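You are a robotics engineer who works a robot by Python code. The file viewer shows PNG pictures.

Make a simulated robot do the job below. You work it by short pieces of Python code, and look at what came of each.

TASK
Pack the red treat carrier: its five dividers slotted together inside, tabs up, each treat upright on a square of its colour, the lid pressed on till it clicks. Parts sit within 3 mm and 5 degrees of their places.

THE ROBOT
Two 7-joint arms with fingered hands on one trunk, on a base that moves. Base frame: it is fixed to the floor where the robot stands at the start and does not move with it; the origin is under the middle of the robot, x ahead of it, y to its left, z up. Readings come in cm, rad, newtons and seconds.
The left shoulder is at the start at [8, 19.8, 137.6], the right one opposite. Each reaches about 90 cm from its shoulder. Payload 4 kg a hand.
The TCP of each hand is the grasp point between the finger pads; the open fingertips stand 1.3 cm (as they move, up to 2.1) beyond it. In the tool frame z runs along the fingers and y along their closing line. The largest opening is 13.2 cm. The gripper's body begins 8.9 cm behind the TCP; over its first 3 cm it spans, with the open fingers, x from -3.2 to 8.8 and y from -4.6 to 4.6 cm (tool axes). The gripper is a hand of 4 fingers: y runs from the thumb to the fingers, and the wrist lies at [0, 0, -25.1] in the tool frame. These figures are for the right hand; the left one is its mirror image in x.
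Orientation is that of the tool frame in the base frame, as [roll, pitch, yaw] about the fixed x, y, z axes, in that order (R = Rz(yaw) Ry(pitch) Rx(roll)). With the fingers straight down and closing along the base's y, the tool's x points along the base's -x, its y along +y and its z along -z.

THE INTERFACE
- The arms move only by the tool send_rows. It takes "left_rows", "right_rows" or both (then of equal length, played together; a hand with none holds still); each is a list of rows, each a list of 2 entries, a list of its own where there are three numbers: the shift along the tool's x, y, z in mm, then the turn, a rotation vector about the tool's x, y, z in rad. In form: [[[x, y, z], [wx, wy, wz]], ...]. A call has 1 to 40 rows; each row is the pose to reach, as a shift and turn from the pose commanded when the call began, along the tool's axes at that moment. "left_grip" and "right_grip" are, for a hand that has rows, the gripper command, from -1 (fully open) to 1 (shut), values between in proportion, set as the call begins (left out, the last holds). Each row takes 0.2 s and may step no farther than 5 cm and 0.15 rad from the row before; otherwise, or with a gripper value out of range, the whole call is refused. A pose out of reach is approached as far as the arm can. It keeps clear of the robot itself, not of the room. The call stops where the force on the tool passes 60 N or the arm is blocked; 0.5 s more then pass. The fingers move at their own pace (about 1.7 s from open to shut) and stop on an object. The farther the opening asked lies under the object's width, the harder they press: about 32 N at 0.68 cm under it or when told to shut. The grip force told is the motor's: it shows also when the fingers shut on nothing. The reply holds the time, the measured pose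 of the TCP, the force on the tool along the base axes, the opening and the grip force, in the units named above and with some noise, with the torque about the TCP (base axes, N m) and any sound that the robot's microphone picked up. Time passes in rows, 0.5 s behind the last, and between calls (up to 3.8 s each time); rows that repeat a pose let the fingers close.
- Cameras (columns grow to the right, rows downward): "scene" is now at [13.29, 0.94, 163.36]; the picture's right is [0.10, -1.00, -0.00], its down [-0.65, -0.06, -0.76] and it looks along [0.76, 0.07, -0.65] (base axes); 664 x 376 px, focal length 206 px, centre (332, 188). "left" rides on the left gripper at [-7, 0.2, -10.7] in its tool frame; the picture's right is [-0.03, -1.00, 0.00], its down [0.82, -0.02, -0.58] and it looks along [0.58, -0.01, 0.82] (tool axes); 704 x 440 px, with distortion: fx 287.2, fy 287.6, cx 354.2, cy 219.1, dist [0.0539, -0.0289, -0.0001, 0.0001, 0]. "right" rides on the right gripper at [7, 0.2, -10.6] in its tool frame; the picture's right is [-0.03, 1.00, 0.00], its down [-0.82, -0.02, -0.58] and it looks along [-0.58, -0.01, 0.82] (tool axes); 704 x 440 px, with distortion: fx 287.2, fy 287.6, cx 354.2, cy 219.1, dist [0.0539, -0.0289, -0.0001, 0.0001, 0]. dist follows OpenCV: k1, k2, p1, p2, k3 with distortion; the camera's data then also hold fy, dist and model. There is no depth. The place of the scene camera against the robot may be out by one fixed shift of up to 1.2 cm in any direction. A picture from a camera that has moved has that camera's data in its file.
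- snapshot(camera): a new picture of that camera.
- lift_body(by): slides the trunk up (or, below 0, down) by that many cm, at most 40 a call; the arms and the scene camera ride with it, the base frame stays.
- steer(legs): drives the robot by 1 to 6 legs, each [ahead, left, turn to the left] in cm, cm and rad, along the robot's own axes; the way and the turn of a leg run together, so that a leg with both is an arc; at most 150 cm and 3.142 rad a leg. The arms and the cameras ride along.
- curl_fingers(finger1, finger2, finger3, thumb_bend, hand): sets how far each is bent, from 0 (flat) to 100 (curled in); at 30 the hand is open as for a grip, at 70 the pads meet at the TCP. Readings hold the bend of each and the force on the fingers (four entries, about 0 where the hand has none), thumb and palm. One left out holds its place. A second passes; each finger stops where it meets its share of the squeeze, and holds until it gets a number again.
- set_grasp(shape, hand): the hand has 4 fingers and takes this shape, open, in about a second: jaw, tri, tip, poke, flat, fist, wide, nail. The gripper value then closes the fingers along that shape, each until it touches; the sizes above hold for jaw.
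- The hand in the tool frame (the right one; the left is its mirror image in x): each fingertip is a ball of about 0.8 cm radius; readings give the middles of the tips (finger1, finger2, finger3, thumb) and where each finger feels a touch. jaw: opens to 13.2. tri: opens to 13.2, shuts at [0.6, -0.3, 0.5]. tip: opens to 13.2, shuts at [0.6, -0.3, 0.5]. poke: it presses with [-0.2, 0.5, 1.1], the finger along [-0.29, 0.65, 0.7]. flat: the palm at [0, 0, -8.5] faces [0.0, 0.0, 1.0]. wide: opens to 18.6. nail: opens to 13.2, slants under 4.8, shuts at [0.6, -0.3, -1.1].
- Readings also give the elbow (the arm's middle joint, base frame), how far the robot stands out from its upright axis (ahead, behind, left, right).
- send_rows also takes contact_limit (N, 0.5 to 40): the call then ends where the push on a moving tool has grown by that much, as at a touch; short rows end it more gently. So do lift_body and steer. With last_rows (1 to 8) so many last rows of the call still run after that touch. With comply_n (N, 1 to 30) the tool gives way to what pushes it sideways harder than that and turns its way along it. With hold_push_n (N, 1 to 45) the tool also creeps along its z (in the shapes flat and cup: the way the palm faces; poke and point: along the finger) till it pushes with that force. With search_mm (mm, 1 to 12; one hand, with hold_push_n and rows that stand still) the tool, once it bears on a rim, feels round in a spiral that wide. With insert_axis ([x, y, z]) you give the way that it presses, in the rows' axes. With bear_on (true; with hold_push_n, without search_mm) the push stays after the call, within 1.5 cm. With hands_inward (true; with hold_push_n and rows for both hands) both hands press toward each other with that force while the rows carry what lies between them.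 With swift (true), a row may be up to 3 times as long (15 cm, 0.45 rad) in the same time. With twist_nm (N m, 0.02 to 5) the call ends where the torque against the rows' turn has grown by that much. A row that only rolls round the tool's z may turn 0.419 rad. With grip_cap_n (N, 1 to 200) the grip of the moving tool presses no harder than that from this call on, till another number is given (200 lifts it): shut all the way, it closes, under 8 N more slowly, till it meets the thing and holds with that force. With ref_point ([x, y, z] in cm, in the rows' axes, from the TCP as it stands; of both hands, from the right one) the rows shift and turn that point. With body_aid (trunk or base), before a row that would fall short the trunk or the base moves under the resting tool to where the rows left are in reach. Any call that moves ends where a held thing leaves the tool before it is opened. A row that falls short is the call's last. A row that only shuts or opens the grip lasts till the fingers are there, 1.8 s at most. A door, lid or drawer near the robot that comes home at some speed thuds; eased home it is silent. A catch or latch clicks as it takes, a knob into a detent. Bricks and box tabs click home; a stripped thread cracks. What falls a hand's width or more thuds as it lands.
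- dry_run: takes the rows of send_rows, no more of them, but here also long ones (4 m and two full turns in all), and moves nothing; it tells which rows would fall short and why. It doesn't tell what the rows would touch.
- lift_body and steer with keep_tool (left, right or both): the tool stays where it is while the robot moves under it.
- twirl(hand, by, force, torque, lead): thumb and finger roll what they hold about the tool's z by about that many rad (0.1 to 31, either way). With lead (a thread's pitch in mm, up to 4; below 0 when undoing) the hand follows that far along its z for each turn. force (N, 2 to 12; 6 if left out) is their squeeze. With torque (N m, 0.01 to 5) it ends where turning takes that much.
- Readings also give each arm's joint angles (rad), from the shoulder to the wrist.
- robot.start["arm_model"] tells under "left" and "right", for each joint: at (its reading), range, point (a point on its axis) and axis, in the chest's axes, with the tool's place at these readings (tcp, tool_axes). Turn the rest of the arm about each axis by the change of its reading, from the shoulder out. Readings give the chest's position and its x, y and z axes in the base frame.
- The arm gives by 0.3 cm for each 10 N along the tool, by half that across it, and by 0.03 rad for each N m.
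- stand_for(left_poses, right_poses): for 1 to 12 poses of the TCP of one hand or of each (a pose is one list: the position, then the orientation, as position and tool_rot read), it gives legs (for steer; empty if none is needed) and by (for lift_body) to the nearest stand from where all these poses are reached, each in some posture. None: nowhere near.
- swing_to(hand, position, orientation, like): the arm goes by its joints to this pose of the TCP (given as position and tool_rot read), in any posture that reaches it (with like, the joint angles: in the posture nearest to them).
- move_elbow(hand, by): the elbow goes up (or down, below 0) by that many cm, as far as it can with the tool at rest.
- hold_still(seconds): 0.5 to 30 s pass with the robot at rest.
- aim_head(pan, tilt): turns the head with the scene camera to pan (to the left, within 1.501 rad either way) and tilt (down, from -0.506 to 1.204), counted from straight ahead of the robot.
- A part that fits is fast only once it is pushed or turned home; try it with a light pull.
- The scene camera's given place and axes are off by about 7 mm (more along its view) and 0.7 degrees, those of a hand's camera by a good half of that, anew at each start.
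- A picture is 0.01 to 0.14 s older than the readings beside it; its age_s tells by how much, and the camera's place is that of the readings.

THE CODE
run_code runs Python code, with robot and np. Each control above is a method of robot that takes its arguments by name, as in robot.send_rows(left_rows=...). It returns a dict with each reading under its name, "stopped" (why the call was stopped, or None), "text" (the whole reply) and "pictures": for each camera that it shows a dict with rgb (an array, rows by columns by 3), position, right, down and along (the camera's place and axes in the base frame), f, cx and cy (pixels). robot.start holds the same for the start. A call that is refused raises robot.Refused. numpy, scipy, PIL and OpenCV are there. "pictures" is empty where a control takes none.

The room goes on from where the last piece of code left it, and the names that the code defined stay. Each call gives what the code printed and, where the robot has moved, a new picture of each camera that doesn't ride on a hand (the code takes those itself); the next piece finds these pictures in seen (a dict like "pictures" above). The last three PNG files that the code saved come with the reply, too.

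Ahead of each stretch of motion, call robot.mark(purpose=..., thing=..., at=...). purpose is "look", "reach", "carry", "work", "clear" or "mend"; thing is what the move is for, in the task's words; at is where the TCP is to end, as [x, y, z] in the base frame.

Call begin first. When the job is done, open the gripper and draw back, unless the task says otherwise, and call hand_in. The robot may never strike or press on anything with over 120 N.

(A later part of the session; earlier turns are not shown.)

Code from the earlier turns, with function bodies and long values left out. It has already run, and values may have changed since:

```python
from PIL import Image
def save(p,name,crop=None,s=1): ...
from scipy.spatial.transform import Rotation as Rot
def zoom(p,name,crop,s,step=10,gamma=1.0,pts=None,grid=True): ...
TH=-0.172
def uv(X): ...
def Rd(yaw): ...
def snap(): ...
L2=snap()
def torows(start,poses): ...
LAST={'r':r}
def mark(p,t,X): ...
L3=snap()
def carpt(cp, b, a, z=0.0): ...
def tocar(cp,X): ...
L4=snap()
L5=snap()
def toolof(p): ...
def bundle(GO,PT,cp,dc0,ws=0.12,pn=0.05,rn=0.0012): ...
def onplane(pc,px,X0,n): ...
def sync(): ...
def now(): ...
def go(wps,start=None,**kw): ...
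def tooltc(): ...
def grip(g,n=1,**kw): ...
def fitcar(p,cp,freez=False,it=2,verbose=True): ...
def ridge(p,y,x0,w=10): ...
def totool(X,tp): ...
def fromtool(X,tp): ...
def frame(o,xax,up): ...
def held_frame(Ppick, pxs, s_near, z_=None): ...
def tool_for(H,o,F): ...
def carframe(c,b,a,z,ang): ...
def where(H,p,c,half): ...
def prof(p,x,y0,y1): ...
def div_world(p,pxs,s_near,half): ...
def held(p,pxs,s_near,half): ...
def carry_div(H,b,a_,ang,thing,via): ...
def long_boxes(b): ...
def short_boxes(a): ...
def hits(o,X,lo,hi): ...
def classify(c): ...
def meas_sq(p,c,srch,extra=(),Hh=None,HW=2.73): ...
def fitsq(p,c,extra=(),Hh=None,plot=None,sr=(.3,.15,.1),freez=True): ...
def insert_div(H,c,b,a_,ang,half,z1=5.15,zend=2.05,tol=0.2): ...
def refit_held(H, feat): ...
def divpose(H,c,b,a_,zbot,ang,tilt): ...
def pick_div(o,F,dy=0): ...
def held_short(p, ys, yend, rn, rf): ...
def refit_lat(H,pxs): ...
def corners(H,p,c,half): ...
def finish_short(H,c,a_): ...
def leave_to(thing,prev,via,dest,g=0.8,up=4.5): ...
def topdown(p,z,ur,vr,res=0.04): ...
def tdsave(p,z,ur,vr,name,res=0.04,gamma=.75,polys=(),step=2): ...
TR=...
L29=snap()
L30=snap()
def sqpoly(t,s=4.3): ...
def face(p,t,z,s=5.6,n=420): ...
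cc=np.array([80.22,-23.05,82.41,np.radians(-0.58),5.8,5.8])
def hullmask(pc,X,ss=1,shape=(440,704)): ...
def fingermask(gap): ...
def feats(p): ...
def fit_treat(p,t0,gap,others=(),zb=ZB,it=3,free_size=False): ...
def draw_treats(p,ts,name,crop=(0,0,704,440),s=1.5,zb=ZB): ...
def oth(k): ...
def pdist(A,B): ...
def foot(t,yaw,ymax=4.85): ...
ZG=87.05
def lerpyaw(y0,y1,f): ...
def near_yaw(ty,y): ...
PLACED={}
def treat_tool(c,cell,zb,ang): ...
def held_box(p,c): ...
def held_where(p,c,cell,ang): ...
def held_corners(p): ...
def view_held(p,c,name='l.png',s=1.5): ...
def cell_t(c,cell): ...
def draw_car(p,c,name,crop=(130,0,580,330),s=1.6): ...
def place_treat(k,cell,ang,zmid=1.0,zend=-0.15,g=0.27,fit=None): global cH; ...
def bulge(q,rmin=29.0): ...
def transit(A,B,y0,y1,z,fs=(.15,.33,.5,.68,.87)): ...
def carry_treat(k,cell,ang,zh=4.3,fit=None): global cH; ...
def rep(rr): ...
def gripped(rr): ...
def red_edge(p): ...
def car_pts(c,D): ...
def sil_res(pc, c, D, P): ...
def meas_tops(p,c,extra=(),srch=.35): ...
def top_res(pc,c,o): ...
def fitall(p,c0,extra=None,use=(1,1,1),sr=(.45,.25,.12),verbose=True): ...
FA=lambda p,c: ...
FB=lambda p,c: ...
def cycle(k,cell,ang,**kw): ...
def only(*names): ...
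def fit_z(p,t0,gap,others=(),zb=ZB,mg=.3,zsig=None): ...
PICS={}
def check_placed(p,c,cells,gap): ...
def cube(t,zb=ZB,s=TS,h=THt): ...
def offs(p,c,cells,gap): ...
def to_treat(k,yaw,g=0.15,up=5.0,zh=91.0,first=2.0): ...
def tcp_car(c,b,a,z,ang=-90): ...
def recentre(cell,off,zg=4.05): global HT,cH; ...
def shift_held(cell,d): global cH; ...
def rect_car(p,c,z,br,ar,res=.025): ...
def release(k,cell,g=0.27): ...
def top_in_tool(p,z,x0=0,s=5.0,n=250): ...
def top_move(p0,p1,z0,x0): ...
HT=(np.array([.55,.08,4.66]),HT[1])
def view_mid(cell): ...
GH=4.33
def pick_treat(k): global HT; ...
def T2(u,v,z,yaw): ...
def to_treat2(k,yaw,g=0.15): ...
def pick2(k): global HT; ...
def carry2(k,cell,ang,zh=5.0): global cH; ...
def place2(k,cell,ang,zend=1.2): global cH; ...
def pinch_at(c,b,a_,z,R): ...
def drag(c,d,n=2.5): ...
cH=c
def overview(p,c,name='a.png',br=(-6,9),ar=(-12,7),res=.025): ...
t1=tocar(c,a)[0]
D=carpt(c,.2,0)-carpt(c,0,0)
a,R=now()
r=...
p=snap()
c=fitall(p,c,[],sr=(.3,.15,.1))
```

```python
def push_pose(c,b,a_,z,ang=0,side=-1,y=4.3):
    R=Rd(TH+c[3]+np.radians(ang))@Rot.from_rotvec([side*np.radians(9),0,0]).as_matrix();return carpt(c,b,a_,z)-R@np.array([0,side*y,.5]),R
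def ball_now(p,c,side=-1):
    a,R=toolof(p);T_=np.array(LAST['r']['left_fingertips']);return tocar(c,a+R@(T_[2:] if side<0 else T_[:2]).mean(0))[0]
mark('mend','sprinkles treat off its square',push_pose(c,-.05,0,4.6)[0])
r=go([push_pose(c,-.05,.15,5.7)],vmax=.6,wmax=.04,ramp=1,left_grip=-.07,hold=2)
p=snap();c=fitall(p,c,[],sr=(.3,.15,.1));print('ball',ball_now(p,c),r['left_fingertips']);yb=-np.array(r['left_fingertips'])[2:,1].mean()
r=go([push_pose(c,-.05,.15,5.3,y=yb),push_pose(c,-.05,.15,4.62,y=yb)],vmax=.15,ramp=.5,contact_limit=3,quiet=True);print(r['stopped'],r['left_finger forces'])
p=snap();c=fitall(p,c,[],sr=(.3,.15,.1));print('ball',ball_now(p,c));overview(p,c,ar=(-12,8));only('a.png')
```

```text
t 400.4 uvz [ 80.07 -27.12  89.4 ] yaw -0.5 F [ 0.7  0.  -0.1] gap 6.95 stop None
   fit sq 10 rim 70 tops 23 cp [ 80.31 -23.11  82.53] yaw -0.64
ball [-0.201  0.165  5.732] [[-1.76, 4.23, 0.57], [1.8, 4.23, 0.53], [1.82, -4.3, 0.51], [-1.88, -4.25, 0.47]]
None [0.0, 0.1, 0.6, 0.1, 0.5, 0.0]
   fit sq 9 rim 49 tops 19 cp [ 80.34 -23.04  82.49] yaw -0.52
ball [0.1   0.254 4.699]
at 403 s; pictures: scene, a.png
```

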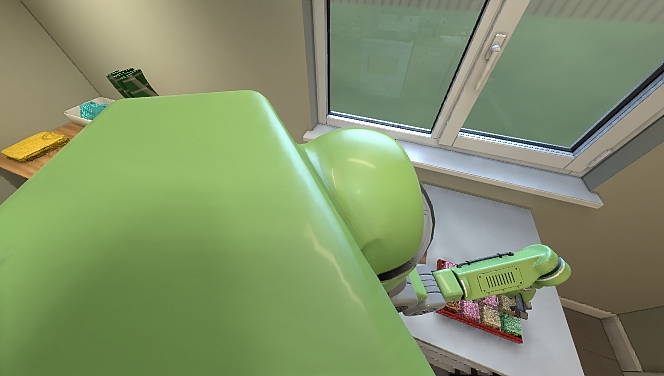

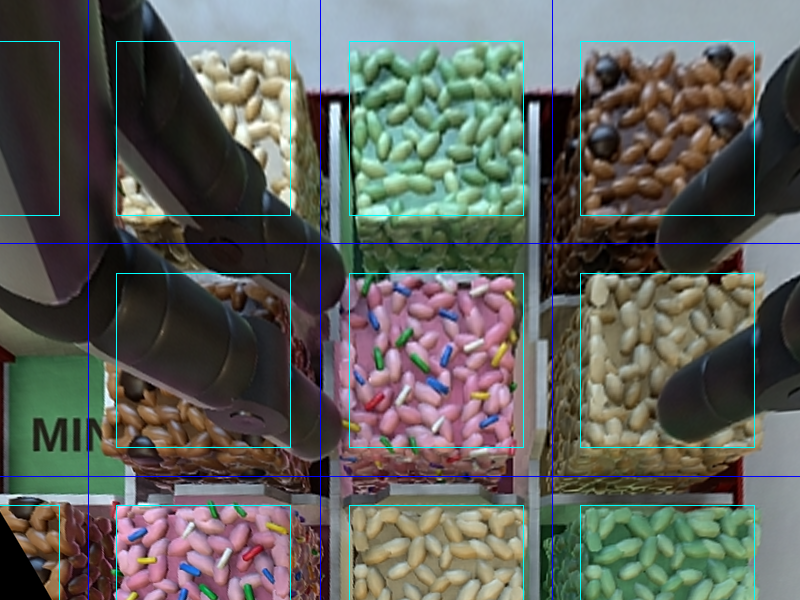

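```python
import inspect
import dis
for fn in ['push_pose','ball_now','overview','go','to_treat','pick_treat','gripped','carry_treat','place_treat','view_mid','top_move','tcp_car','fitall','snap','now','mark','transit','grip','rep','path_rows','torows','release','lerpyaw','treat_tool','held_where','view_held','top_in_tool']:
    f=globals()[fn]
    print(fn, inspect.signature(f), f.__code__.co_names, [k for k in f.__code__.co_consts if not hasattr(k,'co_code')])
p=snap()
print(p.keys())
c=fitall(p,cc,[])
print(c)
print(ball_now(p,c))
overview(p,c)
only('a.png')
```

```text
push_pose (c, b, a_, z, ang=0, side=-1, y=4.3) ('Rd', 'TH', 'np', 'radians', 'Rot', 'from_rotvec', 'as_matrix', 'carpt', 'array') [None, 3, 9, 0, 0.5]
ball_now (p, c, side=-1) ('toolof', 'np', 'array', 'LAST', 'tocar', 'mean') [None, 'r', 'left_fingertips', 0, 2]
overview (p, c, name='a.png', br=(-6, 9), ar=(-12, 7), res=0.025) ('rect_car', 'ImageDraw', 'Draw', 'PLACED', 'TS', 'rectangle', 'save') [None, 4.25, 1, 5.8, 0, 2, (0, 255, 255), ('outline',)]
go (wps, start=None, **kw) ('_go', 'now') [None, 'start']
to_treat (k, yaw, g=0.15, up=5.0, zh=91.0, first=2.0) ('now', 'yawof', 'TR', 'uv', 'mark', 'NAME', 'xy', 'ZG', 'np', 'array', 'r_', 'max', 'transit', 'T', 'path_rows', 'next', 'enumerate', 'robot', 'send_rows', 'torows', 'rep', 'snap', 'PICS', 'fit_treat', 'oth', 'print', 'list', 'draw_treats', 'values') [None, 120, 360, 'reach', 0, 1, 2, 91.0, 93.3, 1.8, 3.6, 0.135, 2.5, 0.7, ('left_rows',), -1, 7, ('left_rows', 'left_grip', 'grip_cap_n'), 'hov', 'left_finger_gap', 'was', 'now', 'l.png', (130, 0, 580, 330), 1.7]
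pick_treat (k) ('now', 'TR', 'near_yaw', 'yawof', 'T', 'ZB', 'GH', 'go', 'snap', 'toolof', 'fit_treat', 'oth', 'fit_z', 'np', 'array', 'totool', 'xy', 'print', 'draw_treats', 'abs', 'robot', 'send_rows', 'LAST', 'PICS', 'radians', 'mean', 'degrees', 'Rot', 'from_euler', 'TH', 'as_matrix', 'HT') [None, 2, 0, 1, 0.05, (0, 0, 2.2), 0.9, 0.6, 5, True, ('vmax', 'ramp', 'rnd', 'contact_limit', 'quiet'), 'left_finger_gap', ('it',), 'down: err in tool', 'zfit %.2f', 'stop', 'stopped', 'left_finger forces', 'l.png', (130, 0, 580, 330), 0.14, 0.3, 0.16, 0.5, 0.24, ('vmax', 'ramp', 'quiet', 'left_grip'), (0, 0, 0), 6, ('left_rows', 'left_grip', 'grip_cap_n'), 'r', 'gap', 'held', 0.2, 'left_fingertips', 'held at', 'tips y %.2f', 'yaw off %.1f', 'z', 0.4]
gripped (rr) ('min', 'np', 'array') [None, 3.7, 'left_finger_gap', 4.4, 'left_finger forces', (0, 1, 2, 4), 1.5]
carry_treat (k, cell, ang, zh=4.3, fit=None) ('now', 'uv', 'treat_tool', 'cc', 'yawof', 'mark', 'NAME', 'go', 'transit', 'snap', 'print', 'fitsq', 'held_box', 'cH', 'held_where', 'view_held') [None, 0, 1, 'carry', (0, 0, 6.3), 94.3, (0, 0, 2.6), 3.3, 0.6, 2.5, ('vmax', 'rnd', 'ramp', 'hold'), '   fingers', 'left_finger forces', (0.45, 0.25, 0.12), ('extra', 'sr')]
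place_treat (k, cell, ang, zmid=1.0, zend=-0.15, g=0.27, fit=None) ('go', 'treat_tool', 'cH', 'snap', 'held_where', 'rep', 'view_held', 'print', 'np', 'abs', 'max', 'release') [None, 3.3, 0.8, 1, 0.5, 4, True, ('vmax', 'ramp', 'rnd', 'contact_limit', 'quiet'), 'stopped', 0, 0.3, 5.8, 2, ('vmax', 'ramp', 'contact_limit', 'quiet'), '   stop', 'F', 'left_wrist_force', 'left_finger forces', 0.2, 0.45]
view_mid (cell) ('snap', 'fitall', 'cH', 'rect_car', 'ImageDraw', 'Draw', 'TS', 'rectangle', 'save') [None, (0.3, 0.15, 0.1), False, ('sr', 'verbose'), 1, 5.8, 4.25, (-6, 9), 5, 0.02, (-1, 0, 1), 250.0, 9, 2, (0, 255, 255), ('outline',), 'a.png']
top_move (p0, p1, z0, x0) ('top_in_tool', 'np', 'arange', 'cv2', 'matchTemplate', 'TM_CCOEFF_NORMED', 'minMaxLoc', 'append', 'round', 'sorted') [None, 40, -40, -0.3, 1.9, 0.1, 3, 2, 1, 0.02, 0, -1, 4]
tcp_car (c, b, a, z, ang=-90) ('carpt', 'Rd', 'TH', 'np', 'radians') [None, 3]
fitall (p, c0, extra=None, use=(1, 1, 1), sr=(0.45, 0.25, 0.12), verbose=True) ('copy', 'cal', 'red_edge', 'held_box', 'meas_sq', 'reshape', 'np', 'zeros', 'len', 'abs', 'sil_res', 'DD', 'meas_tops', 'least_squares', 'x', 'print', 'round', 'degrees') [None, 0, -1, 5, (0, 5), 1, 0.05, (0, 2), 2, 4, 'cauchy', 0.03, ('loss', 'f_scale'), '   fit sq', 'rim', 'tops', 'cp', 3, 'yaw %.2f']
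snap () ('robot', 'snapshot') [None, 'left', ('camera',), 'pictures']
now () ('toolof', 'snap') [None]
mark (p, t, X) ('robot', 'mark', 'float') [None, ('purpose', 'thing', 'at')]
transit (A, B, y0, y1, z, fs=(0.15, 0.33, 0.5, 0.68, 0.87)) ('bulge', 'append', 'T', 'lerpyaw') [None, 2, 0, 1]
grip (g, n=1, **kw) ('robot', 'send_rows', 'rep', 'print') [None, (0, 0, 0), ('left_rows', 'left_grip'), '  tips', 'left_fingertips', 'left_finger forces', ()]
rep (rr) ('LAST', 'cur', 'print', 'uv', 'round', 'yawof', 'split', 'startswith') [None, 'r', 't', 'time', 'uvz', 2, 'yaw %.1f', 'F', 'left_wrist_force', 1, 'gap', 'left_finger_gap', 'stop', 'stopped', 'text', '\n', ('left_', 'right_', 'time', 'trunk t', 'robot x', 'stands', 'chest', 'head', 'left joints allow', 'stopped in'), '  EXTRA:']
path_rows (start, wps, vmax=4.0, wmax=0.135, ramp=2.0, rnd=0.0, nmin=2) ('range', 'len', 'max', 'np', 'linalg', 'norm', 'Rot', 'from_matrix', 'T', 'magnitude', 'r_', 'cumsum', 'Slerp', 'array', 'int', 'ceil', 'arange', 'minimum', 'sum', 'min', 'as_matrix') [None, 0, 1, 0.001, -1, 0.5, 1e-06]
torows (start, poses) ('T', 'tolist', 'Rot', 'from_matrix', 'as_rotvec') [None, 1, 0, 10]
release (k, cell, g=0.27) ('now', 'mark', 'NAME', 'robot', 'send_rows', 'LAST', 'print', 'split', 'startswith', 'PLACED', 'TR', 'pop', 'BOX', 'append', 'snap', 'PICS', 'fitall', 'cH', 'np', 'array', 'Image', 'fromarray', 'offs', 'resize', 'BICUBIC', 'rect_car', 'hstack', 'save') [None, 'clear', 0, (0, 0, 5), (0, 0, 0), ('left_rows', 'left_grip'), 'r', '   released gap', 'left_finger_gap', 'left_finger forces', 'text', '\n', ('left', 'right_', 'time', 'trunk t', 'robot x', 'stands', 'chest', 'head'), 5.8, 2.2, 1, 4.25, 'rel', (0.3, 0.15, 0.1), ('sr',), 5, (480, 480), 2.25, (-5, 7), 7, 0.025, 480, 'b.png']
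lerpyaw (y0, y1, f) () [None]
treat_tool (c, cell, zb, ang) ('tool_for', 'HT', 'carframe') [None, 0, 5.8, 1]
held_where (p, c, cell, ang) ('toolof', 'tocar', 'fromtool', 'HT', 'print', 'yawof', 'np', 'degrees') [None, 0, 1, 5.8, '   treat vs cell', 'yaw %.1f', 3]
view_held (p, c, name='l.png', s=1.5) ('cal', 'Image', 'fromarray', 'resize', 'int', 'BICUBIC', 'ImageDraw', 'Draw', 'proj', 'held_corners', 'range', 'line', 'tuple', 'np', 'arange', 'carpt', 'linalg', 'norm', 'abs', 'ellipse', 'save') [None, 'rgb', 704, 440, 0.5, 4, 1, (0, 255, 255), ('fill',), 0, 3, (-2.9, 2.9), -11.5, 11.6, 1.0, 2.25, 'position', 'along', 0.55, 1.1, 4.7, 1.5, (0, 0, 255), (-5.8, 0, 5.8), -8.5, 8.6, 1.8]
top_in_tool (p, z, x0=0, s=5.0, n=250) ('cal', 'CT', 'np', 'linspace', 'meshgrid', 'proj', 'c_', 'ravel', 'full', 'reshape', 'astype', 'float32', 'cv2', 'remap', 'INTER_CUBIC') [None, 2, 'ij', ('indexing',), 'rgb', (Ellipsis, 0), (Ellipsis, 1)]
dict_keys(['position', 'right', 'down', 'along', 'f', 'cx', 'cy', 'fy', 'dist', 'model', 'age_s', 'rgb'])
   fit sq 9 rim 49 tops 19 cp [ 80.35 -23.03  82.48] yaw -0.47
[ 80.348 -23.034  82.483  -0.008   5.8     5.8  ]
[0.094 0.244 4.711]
at 403 s; pictures: a.png
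```

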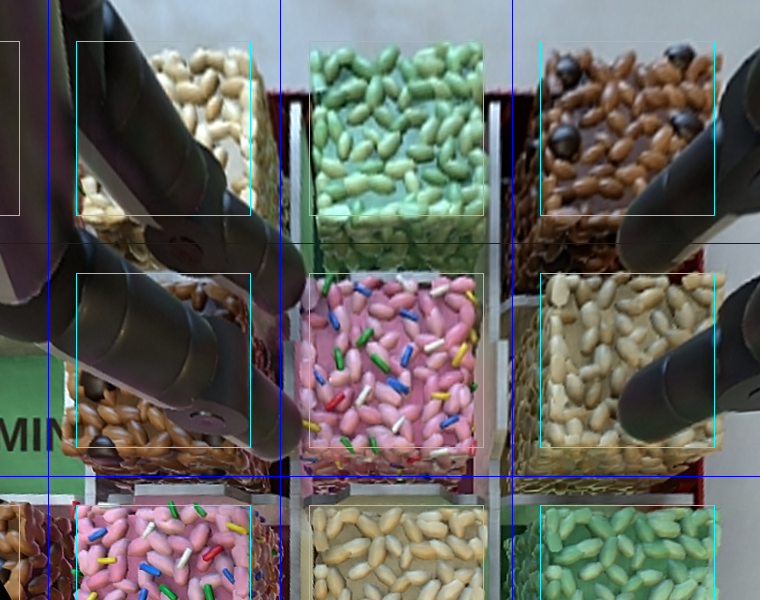

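```python
P0,R0c=now()
b0=ball_now(p,c)
d=carpt(c,0.1,-0.03,4.62)-carpt(c,*b0)
print(d, np.linalg.norm(d))
mark('work','pink treat: centre it on its square',P0+d)
rr=go([(P0+d,R0c)],vmax=0.12,ramp=0.5,contact_limit=4,quiet=True)
rep(rr); print(rr['left_finger forces'])
p=snap(); c=fitall(p,cc,[]); print(ball_now(p,c)); overview(p,c); only('a.png')
```

```text
[-0.043 -0.271 -0.091] 0.2888751327118837
t 403.7 uvz [ 80.05 -27.3   88.19] yaw -0.9 F [-0.2  0.6  0.1] gap 7.12 stop None
[0.0, 0.0, 0.1, 0.0, 0.3, 0.1]
   fit sq 9 rim 37 tops 28 cp [ 80.23 -23.07  82.5 ] yaw -0.56
[-0.103 -0.062  4.373]
at 404 s; pictures: scene, a.png
```

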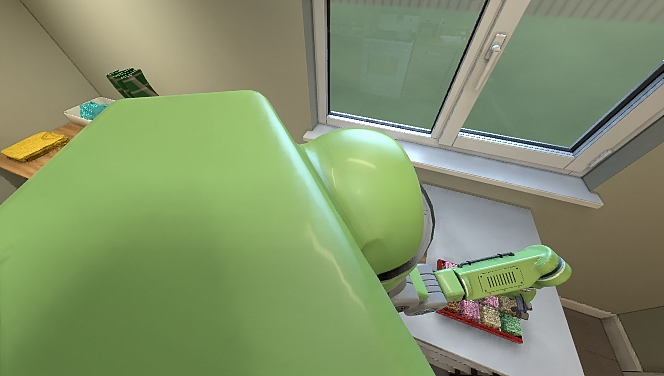

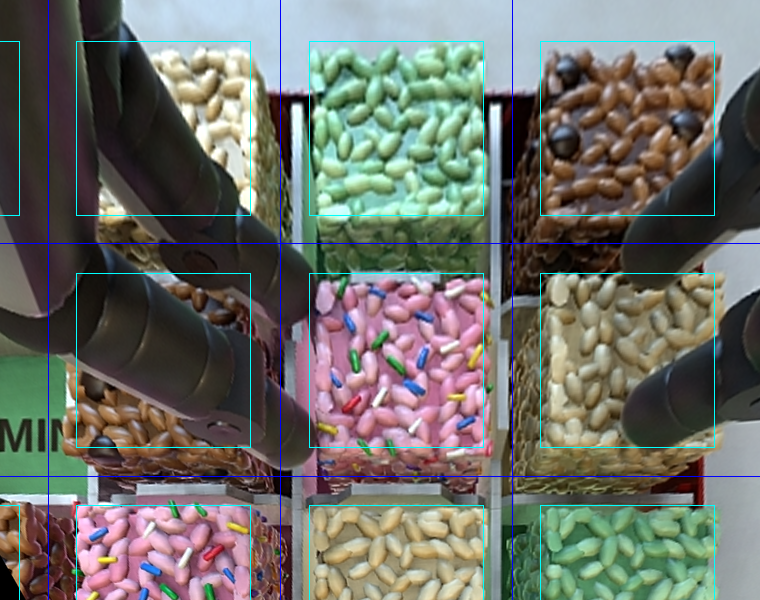

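```python
print(rr['left_fingertips'])
A1=push_pose(c,0.0,0.2,5.3,y=yb); A2=push_pose(c,0.0,0.9,6.1,y=yb); A3=push_pose(c,-0.1,5.6,6.1,y=yb); A4=push_pose(c,-0.15,6.45,5.4,y=yb)
mark('reach','chocolate treat: centre it on its square',A4[0])
rr=go([A1,A2,A3,A4],vmax=1.3,ramp=1.0,rnd=0.4,quiet=True)
rep(rr); print(rr['left_finger forces'])
p=snap(); c=fitall(p,cc,[]); print(ball_now(p,c)); overview(p,c,ar=(-8,11)); save(p['rgb'],'l.png') if False else None
only('a.png')
```

```text
[[-1.76, 4.23, 0.57], [1.8, 4.23, 0.53], [1.77, -4.46, 0.47], [-1.92, -4.3, 0.61]]
t 405.7 uvz [ 80.18 -20.79  89.38] yaw -0.4 F [ 0.2 -0.3  0.2] gap 7.11 stop None
[0.0, 0.1, 0.0, 0.0, 0.0, 0.0]
   fit sq 6 rim 116 tops 23 cp [ 80.26 -23.04  82.46] yaw -0.39
[-0.008  6.396  5.539]
at 406 s; pictures: scene, a.png
```

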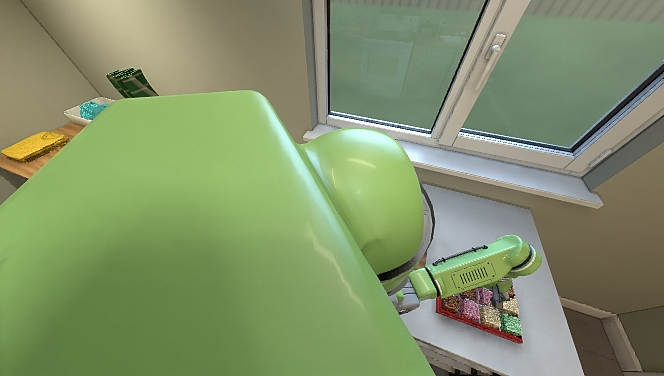

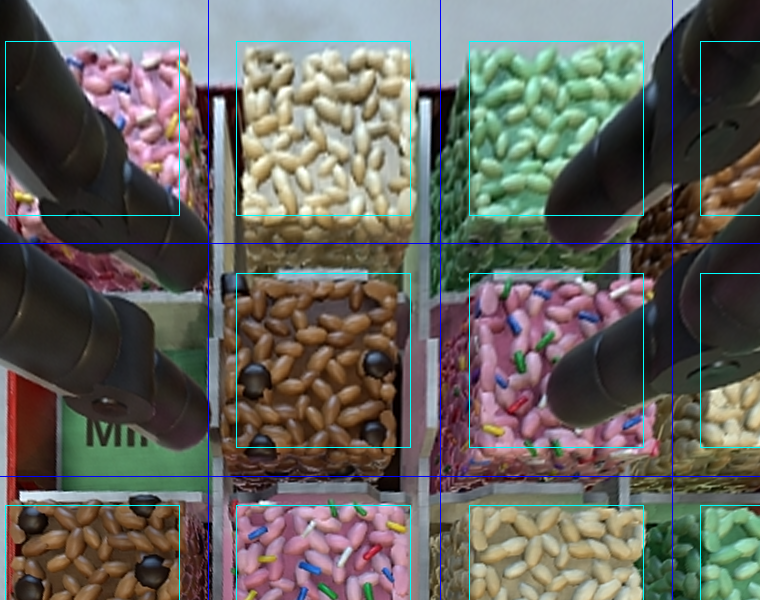

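```python
P0,R0c=now()
b0=ball_now(p,c)
def mv(bt): return P0+carpt(c,*bt)-carpt(c,*b0)
W1=mv((-0.1,6.42,4.5)); W2=mv((-0.1,6.03,4.5))
mark('work','chocolate treat: centre it on its square',W2)
rr=go([(W1,R0c),(W2,R0c)],vmax=0.22,ramp=0.5,contact_limit=4,quiet=True)
rep(rr); print(rr['left_finger forces'])
p=snap(); c=fitall(p,cc,[]); print(ball_now(p,c)); overview(p,c,ar=(-8,11)); only('a.png')
```

```text
t 407.7 uvz [ 80.12 -21.22  88.26] yaw -0.4 F [0.4 0.1 0.7] gap 7.12 stop None
[0.0, 0.0, 0.1, 0.0, 0.0, 0.0]
   fit sq 4 rim 70 tops 16 cp [ 80.21 -23.01  82.46] yaw -0.49
[-0.194  6.14   4.412]
at 408 s; pictures: scene, a.png
```

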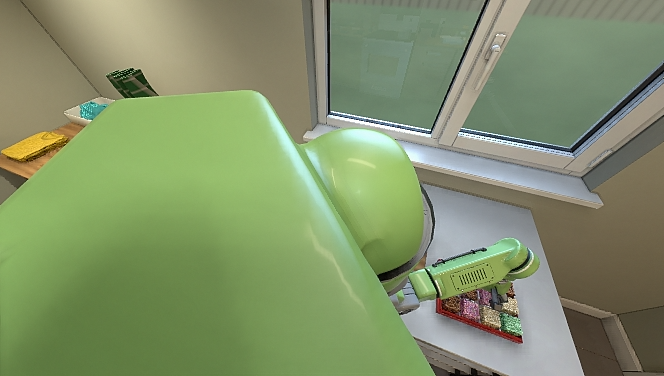

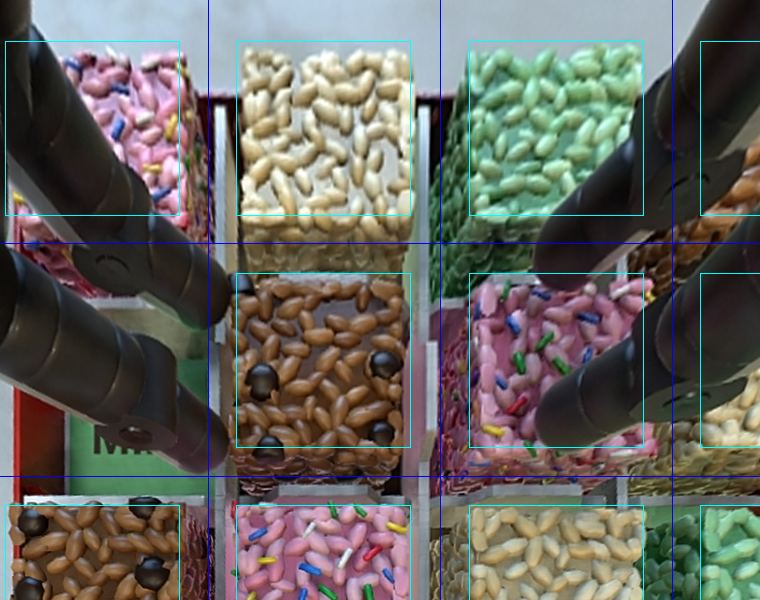

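```python
P0,R0c=now()
W2=P0+carpt(c,0,-0.13,0.02)-carpt(c,0,0,0)
rr=go([(W2,R0c)],vmax=0.1,ramp=0.5,contact_limit=4,quiet=True)
rep(rr); print(rr['left_finger forces'])
p=snap(); c=fitall(p,cc,[]); print(ball_now(p,c)); overview(p,c,ar=(-8,11)); only('a.png')
print(TR, GH, ZG, HT)
```

```text
t 408.6 uvz [ 80.24 -21.23  88.22] yaw -0.4 F [-0.3 -0.5 -0.5] gap 7.12 stop None
[0.1, 0.1, 0.0, 0.0, 0.1, 0.1]
   fit sq 5 rim 70 tops 13 cp [ 79.72 -23.09  82.43] yaw -0.62
[0.468 6.082 4.457]
{'G2': [np.float64(92.735), np.float64(-2.875), np.float64(24.8)]} 4.33 87.05 (array([-2.109,  0.067,  4.321]), array([[ 0.995, -0.002,  0.103],
       [-0.002, -1.   ,  0.002],
       [ 0.103, -0.003, -0.995]]))
at 409 s; pictures: scene, a.png
```

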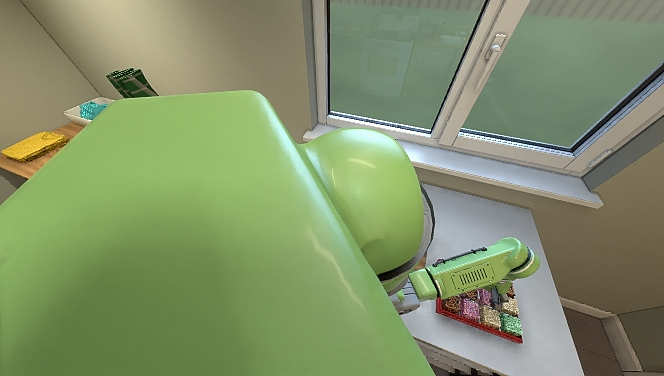

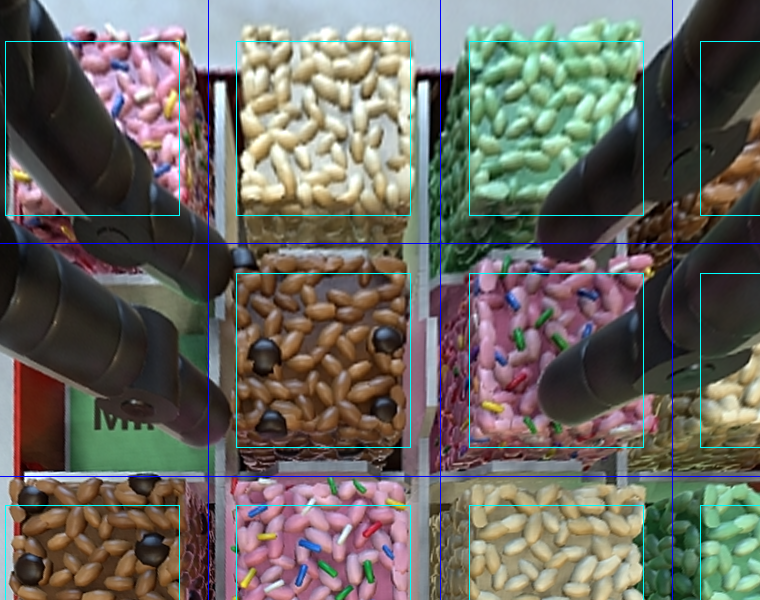

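```python
GH=4.55
to_treat('G2',-65,g=0.15,first=2.5)
only('l.png')
```

```text
t 413.0 uvz [92.58 -2.92 91.04] yaw -65.0 F [-0.3 -0.2  0. ] gap 5.62 stop None
G2 was [92.735 -2.875 24.8  ] now [92.76  -2.975 24.8  ]
at 413 s; pictures: scene, l.png
```

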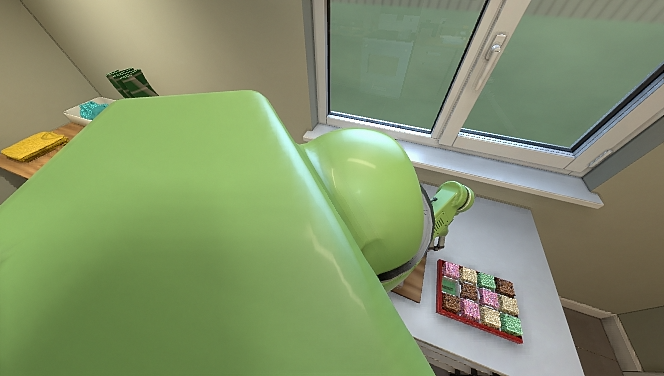

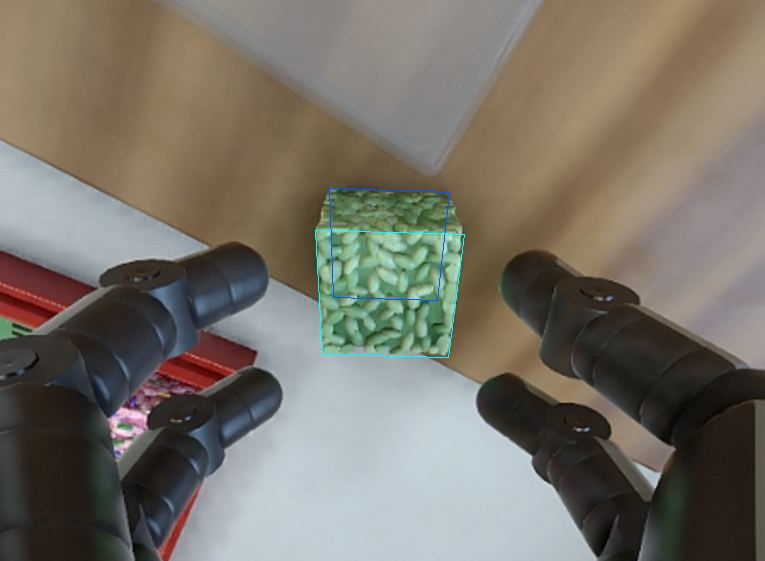

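```python
rr=pick_treat('G2')
print(HT, gripped(LAST['r']))
only('l.png')
```

```text
down: err in tool [0.118 0.116 0.1  ] zfit 82.76 stop None [0.0, 0.0, 0.0, 0.1, 0.1, 0.0]
gap 4.0 [5.5, 5.0, 4.7, 0.0, 5.7, 0.0]
held at [0.102 0.096 4.523] [0.228 0.069 4.773] tips y 0.06 yaw off -0.3
(array([0.165, 0.083, 4.648]), array([[ 1.   ,  0.002, -0.006],
       [ 0.002, -1.   ,  0.001],
       [-0.006, -0.001, -1.   ]])) True
at 416 s; pictures: scene
```

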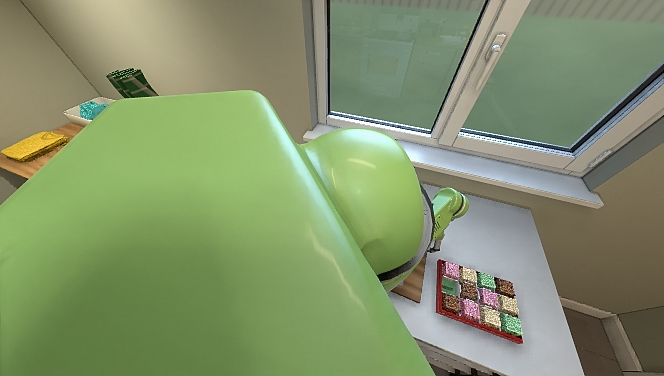

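```python
carry_treat('G2',(0,1.5),0,4.6,fit=FA)
print(cH)
only('l.png')
```

```text
t 419.3 uvz [ 80.07 -14.12  91.93] yaw -0.5 F [ 0.4  0.6 -0.6] gap 4.0 stop None
   fingers [5.4, 5.0, 4.6, 0.0, 5.8, 0.1]
   fit sq 2 rim 88 tops 8 cp [ 80.26 -23.09  82.26] yaw -0.18
   treat vs cell [-0.02   0.107  4.834] yaw -0.4
[ 80.262 -23.089  82.263  -0.003   5.8     5.8  ]
at 419 s; pictures: scene, l.png
```

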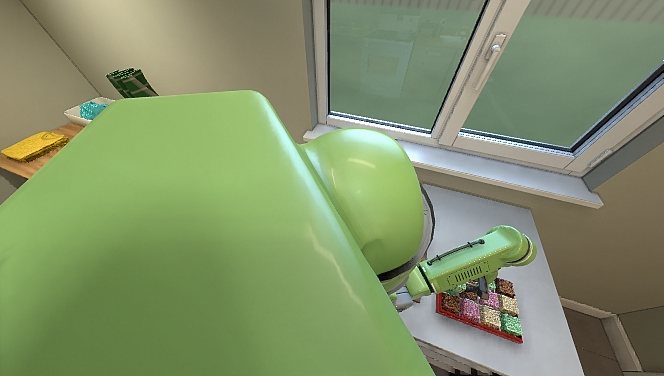

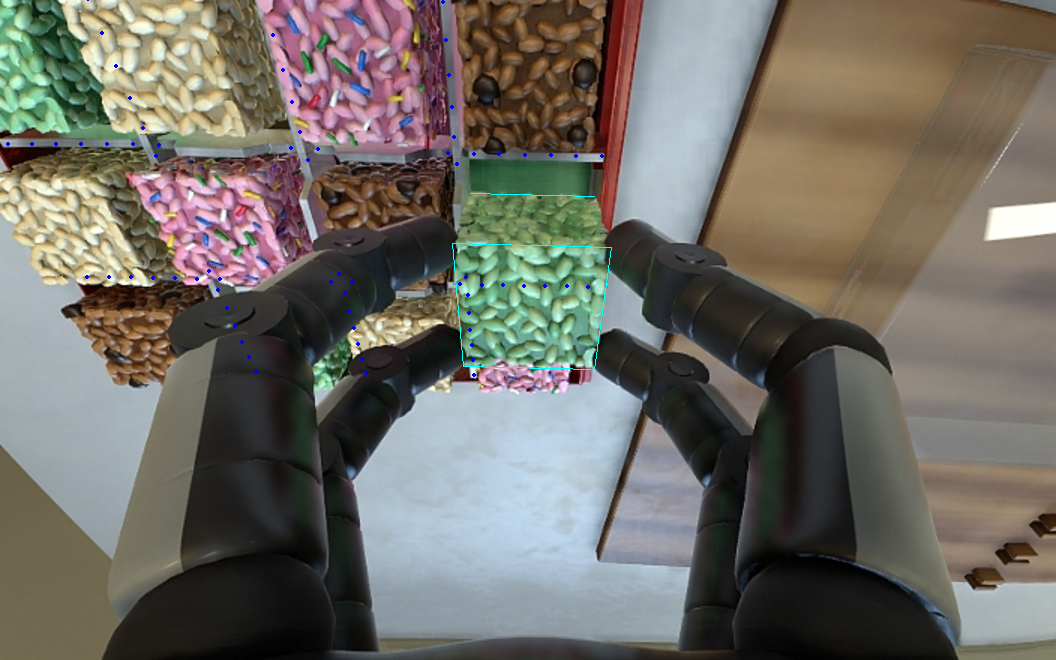

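```python
cell=(0,1.5)
def tt(c,db,da,zb): return tool_for(HT,carframe(c,db,1.5*5.8+da,zb,0)) if False else None
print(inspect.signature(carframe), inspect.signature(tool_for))
c=cH.copy(); c[2]=82.36; c[3]=np.radians(-0.45)
Pt,Rt=treat_tool(c,(0,1.5+0.3/5.8),1.0,0)
print(uv(Pt))
rr=go([(Pt,Rt)],vmax=0.8,ramp=1,contact_limit=4,quiet=True); rep(rr)
p=snap(); cH=FB(p) if False else fitall(p,cc)
held_where(p,cH,cell,0); view_held(p,cH); overview(p,cH,ar=(-4,15)); only('l.png','a.png')
```

```text
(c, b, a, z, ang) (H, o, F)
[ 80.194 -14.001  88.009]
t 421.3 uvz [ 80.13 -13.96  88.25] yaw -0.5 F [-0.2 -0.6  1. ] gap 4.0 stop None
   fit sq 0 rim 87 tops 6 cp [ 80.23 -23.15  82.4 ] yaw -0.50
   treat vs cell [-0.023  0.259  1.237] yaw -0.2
at 421 s; pictures: scene, l.png, a.png
```

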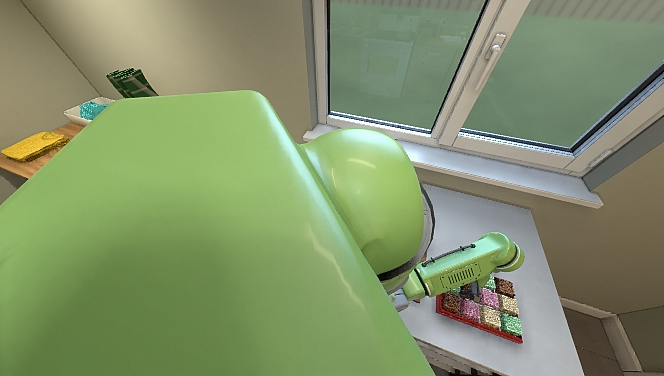

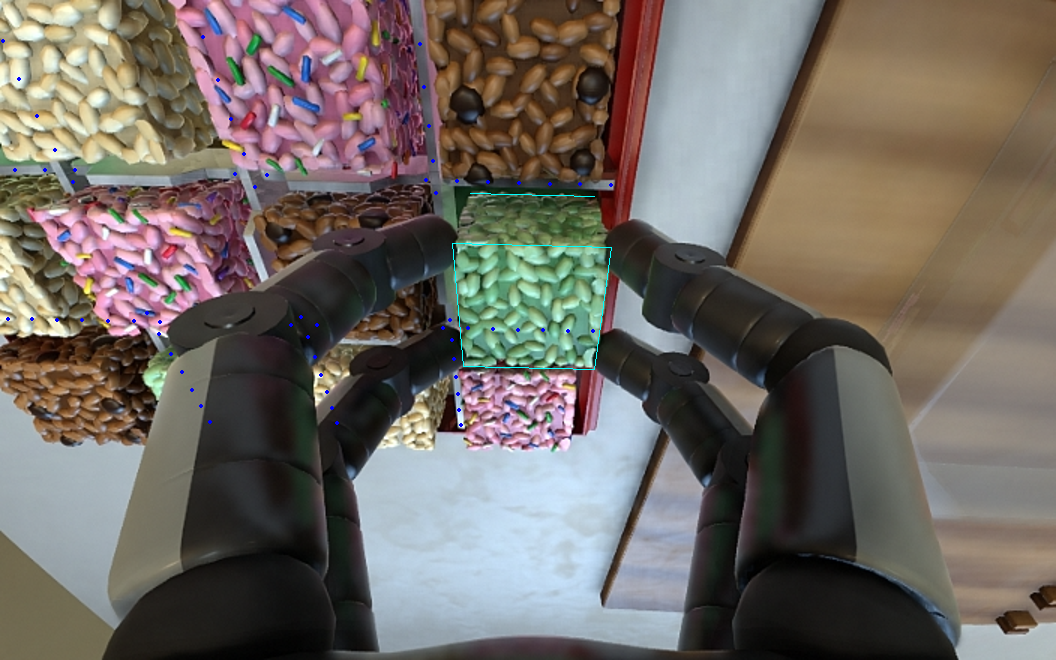

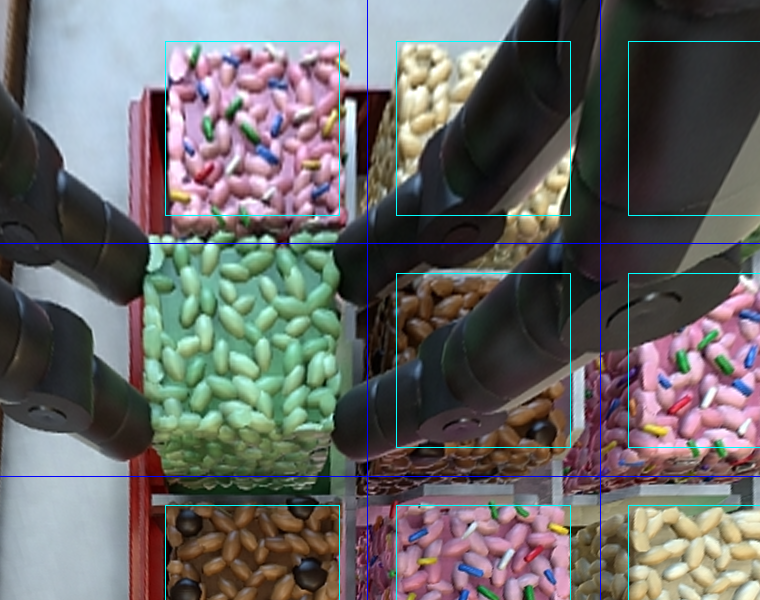

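```python
P0,R0c=now()
d=carpt(cH,0,0.06,-1.27)-carpt(cH,0,0,0)
rr=go([(P0+d,R0c)],vmax=0.3,ramp=0.5,contact_limit=3,quiet=True); rep(rr); print(rr['left_finger forces'])
p=snap(); c=fitall(p,cH)
held_where(p,c,cell,0); overview(p,c,ar=(-4,15)); only('a.png')
```

```text
t 423.1 uvz [ 80.14 -14.1   87.22] yaw -0.5 F [-0.2 -0.5 -1.2] gap 4.04 stop stopped in row 5 (left hand): the force on the tool changed by as much as was asked; the commanded pose now lies on the row's line, as far along as the tool got
[5.9, 5.3, 5.2, 0.1, 6.0, 0.0]
   fit sq 1 rim 91 tops 3 cp [ 80.42 -23.14  82.28] yaw -0.86
   treat vs cell [-0.084  0.297  0.183] yaw 0.2
at 423 s; pictures: scene, a.png
```

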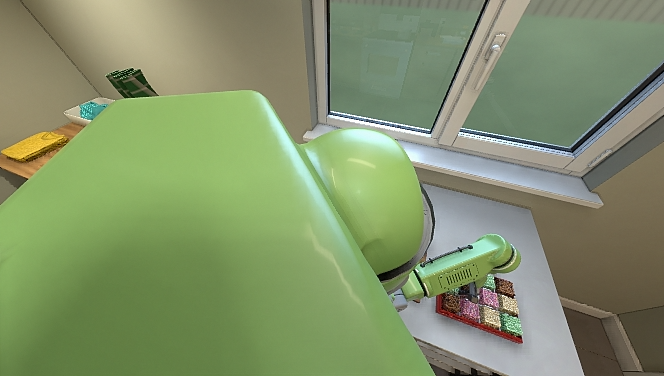

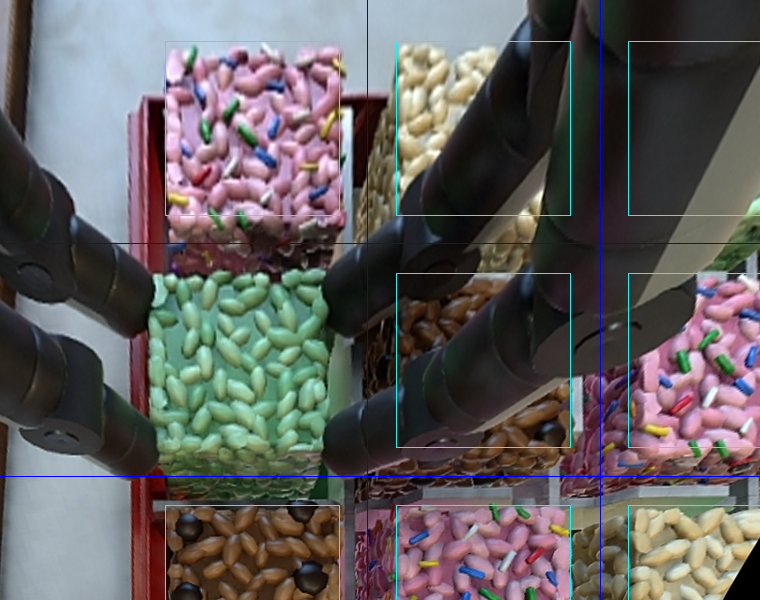

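```python
P0,R0c=now()
mark('work','mint treat: let go and centre it on its square',P0)
rr=robot.send_rows(left_rows=[[[0,0,0],[0,0,0]]],left_grip=0.30); rep(rr); print(rr['left_finger forces'], rr['left_fingertips'])
PLACED['G2']=(0,1.5) if isinstance(PLACED,dict) else None
print(PLACED)
p=snap(); c=fitall(p,cc,[]); print(ball_now(p,c), ball_now(p,c,1)); overview(p,c,ar=(-4,15)); only('a.png')
```

```text
t 423.9 uvz [ 80.13 -14.07  87.25] yaw -0.5 F [-0.1  0.4  0. ] gap 4.38 stop None
[0.2, 0.2, 0.0, 0.0, 0.0, 0.0] [[-1.78, 2.96, 0.49], [1.76, 2.96, 0.49], [1.8, -2.92, 0.52], [-1.85, -2.93, 0.55]]
{(1, -1.5): 'C2', (-1, -1.5): 'G3', (-1, 1.5): 'C3', (-1, -0.5): 'N2', (1, 0.5): 'N3', (1, -0.5): 'G1', (1, 1.5): 'P1', (-1, 0.5): 'P2', (0, 0.5): 'C1', (0, -1.5): 'N1', (0, -0.5): 'P3', 'G2': (0, 1.5)}
   fit sq 8 rim 88 tops 3 cp [ 80.39 -23.11  82.32] yaw -0.36
[-0.139 12.016  4.285] [-0.139  6.131  4.35 ]
Traceback (most recent call last):
  File "code129", line 6, in <module>
    p=snap(); c=fitall(p,cc,[]); print(ball_now(p,c), ball_now(p,c,1)); overview(p,c,ar=(-4,15)); only('a.png')
                                                                        ~~~~~~~~^^^^^^^^^^^^^^^^
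  File "code112", line 8, in overview
    x,y=(ar[1]-q[1]*5.8)/res,(br[1]-q[0]*5.8)/res;h=TS/2/res;d.rectangle([x-h,y-h,x+h,y+h],outline=(0,255,255))
               ~~~~^~~~
TypeError: can't multiply sequence by non-int of type 'float'
at 424 s; pictures: scene
```

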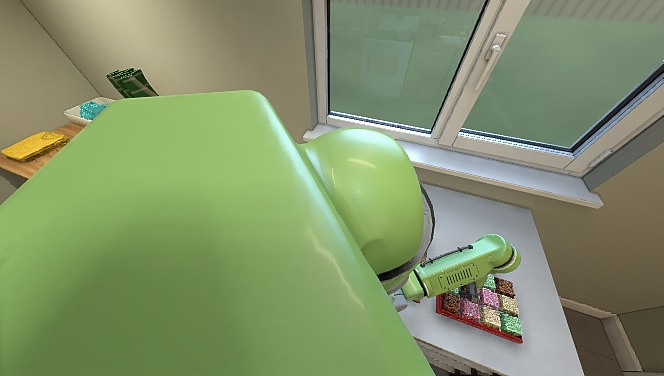

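```python
PLACED.pop('G2'); PLACED[(0,1.5)]='G2'; TR.pop('G2',None)
p=snap(); c=fitall(p,cc,[]); print(ball_now(p,c), ball_now(p,c,1)); overview(p,c,ar=(-4,15)); only('a.png')
```

```text
fit sq 9 rim 87 tops 3 cp [ 80.41 -23.11  82.29] yaw -0.39
[-0.164 12.017  4.312] [-0.161  6.132  4.377]
at 424 s; pictures: a.png
```

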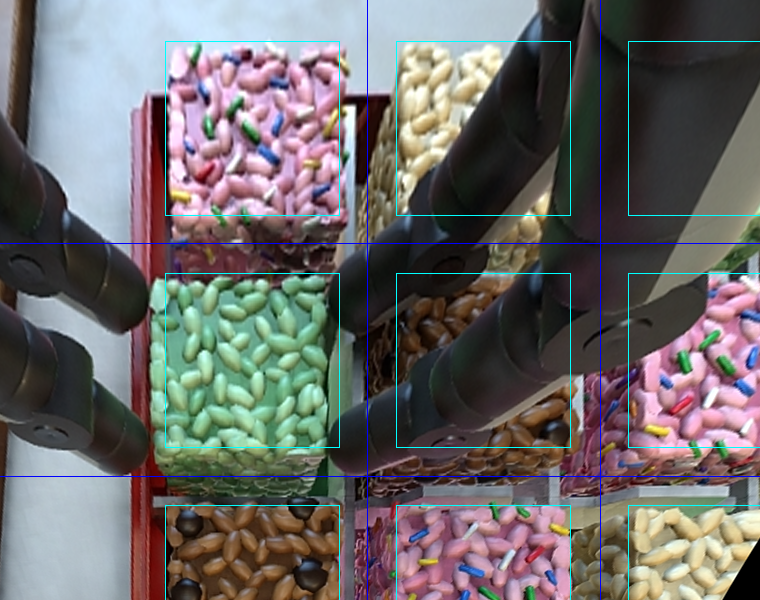

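```python
P0,R0c=now()
piv=np.array([0,-2.93,0.5])
Wp=P0+R0c@piv
R1=R0c@Rot.from_rotvec([np.radians(-12),0,0]).as_matrix()
Rm=R0c@Rot.from_rotvec([np.radians(-6),0,0]).as_matrix()
da=carpt(c,0,1,0)-carpt(c,0,0,0)
up=np.array([0,0,1.])
wps=[(Wp+0.02*up-Rm@piv,Rm),(Wp+0.05*up-R1@piv,R1),(Wp+0.05*up-0.30*da-R1@piv,R1)]
print([uv(w[0]) for w in wps], (R1@np.array([0,2.96,0.5])-R1@piv)[2])
rr=go(wps,vmax=0.2,wmax=0.06,ramp=0.5,contact_limit=4,quiet=True); rep(rr); print(rr['left_finger forces'])
p=snap(); c=fitall(p,cc,[]); print(ball_now(p,c), ball_now(p,c,1)); overview(p,c,ar=(-4,15)); only('a.png')
```

```text
[array([ 80.331, -13.944,  87.474]), array([ 80.333, -13.844,  87.798]), array([ 80.331, -14.144,  87.798])] 1.2445502766297123
t 425.4 uvz [ 80.15 -14.03  87.84] yaw -0.6 F [0.  0.4 0.6] gap 4.53 stop None
[0.0, 0.0, 0.2, 0.0, 0.1, 0.1]
   fit sq 3 rim 86 tops 8 cp [ 80.12 -23.01  82.39] yaw -0.49
[ 0.024 12.015  4.262] [-0.015  6.034  5.463]
at 425 s; pictures: scene, a.png
```

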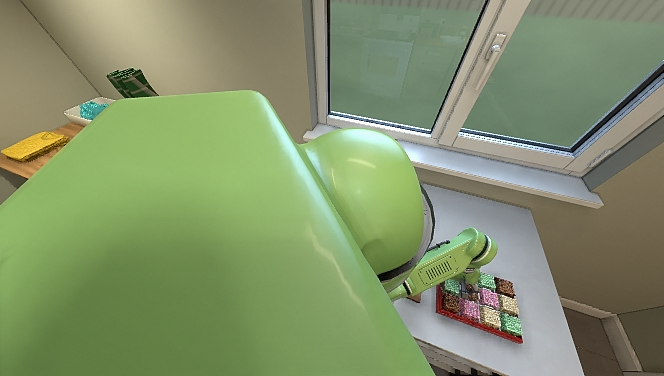

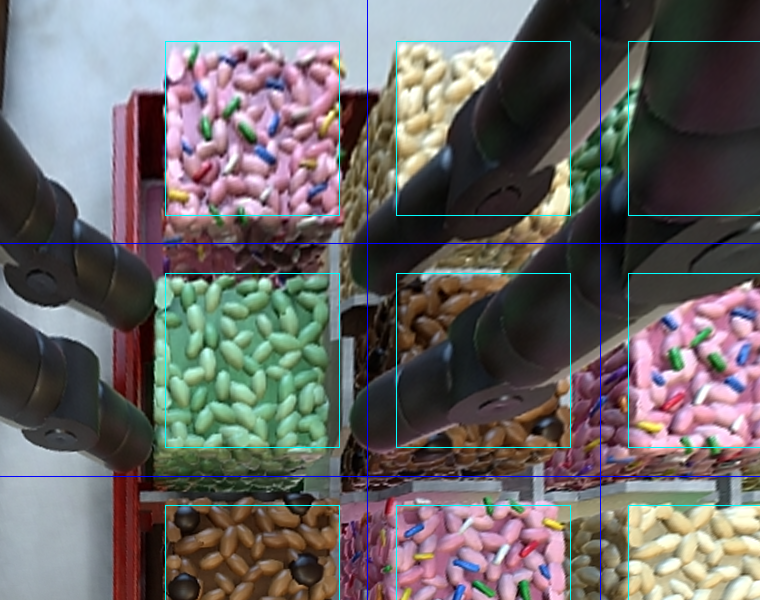

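```python
P0,R0c=now()
rr=go([(P0-0.24*da,R0c)],vmax=0.12,ramp=0.5,contact_limit=4,quiet=True); rep(rr); print(rr['left_finger forces'])
p=snap(); c=fitall(p,cc,[]); print(ball_now(p,c), ball_now(p,c,1)); overview(p,c,ar=(-4,15)); only('a.png')
```

```text
t 426.3 uvz [ 80.13 -14.32  87.85] yaw -0.6 F [1.  0.2 0.3] gap 4.54 stop None
[0.0, 0.0, 0.0, 0.0, 0.1, 0.0]
   fit sq 6 rim 86 tops 7 cp [ 80.12 -23.12  82.42] yaw -0.61
[-0.09  11.741  4.228] [-0.128  5.76   5.429]
at 426 s; pictures: scene, a.png
```

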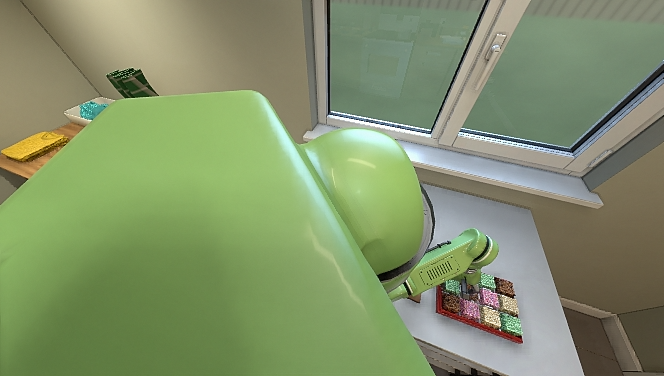

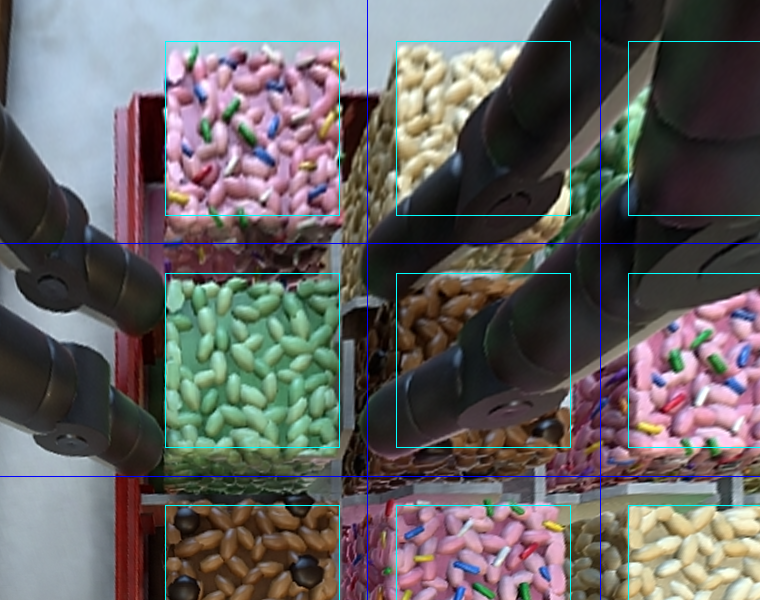

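```python
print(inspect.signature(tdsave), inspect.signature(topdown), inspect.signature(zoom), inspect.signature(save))
ims=[Image.fromarray(q['rgb']) for q in (L2,L3,L4,L5,L29,L30)]
W=Image.new('RGB',(1408,1320))
for i,im in enumerate(ims): W.paste(im,((i%2)*704,(i//2)*440))
W.save('a.png'); only('a.png')
print(list(PICS.keys()) if isinstance(PICS,dict) else len(PICS))
```

```text
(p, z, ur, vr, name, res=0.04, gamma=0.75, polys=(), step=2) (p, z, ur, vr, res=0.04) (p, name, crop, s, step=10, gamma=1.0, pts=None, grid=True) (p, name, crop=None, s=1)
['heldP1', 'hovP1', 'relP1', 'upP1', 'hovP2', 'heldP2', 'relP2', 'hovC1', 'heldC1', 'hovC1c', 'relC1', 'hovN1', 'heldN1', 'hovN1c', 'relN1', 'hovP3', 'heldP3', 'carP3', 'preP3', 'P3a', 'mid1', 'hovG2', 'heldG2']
at 426 s; pictures: a.png
```

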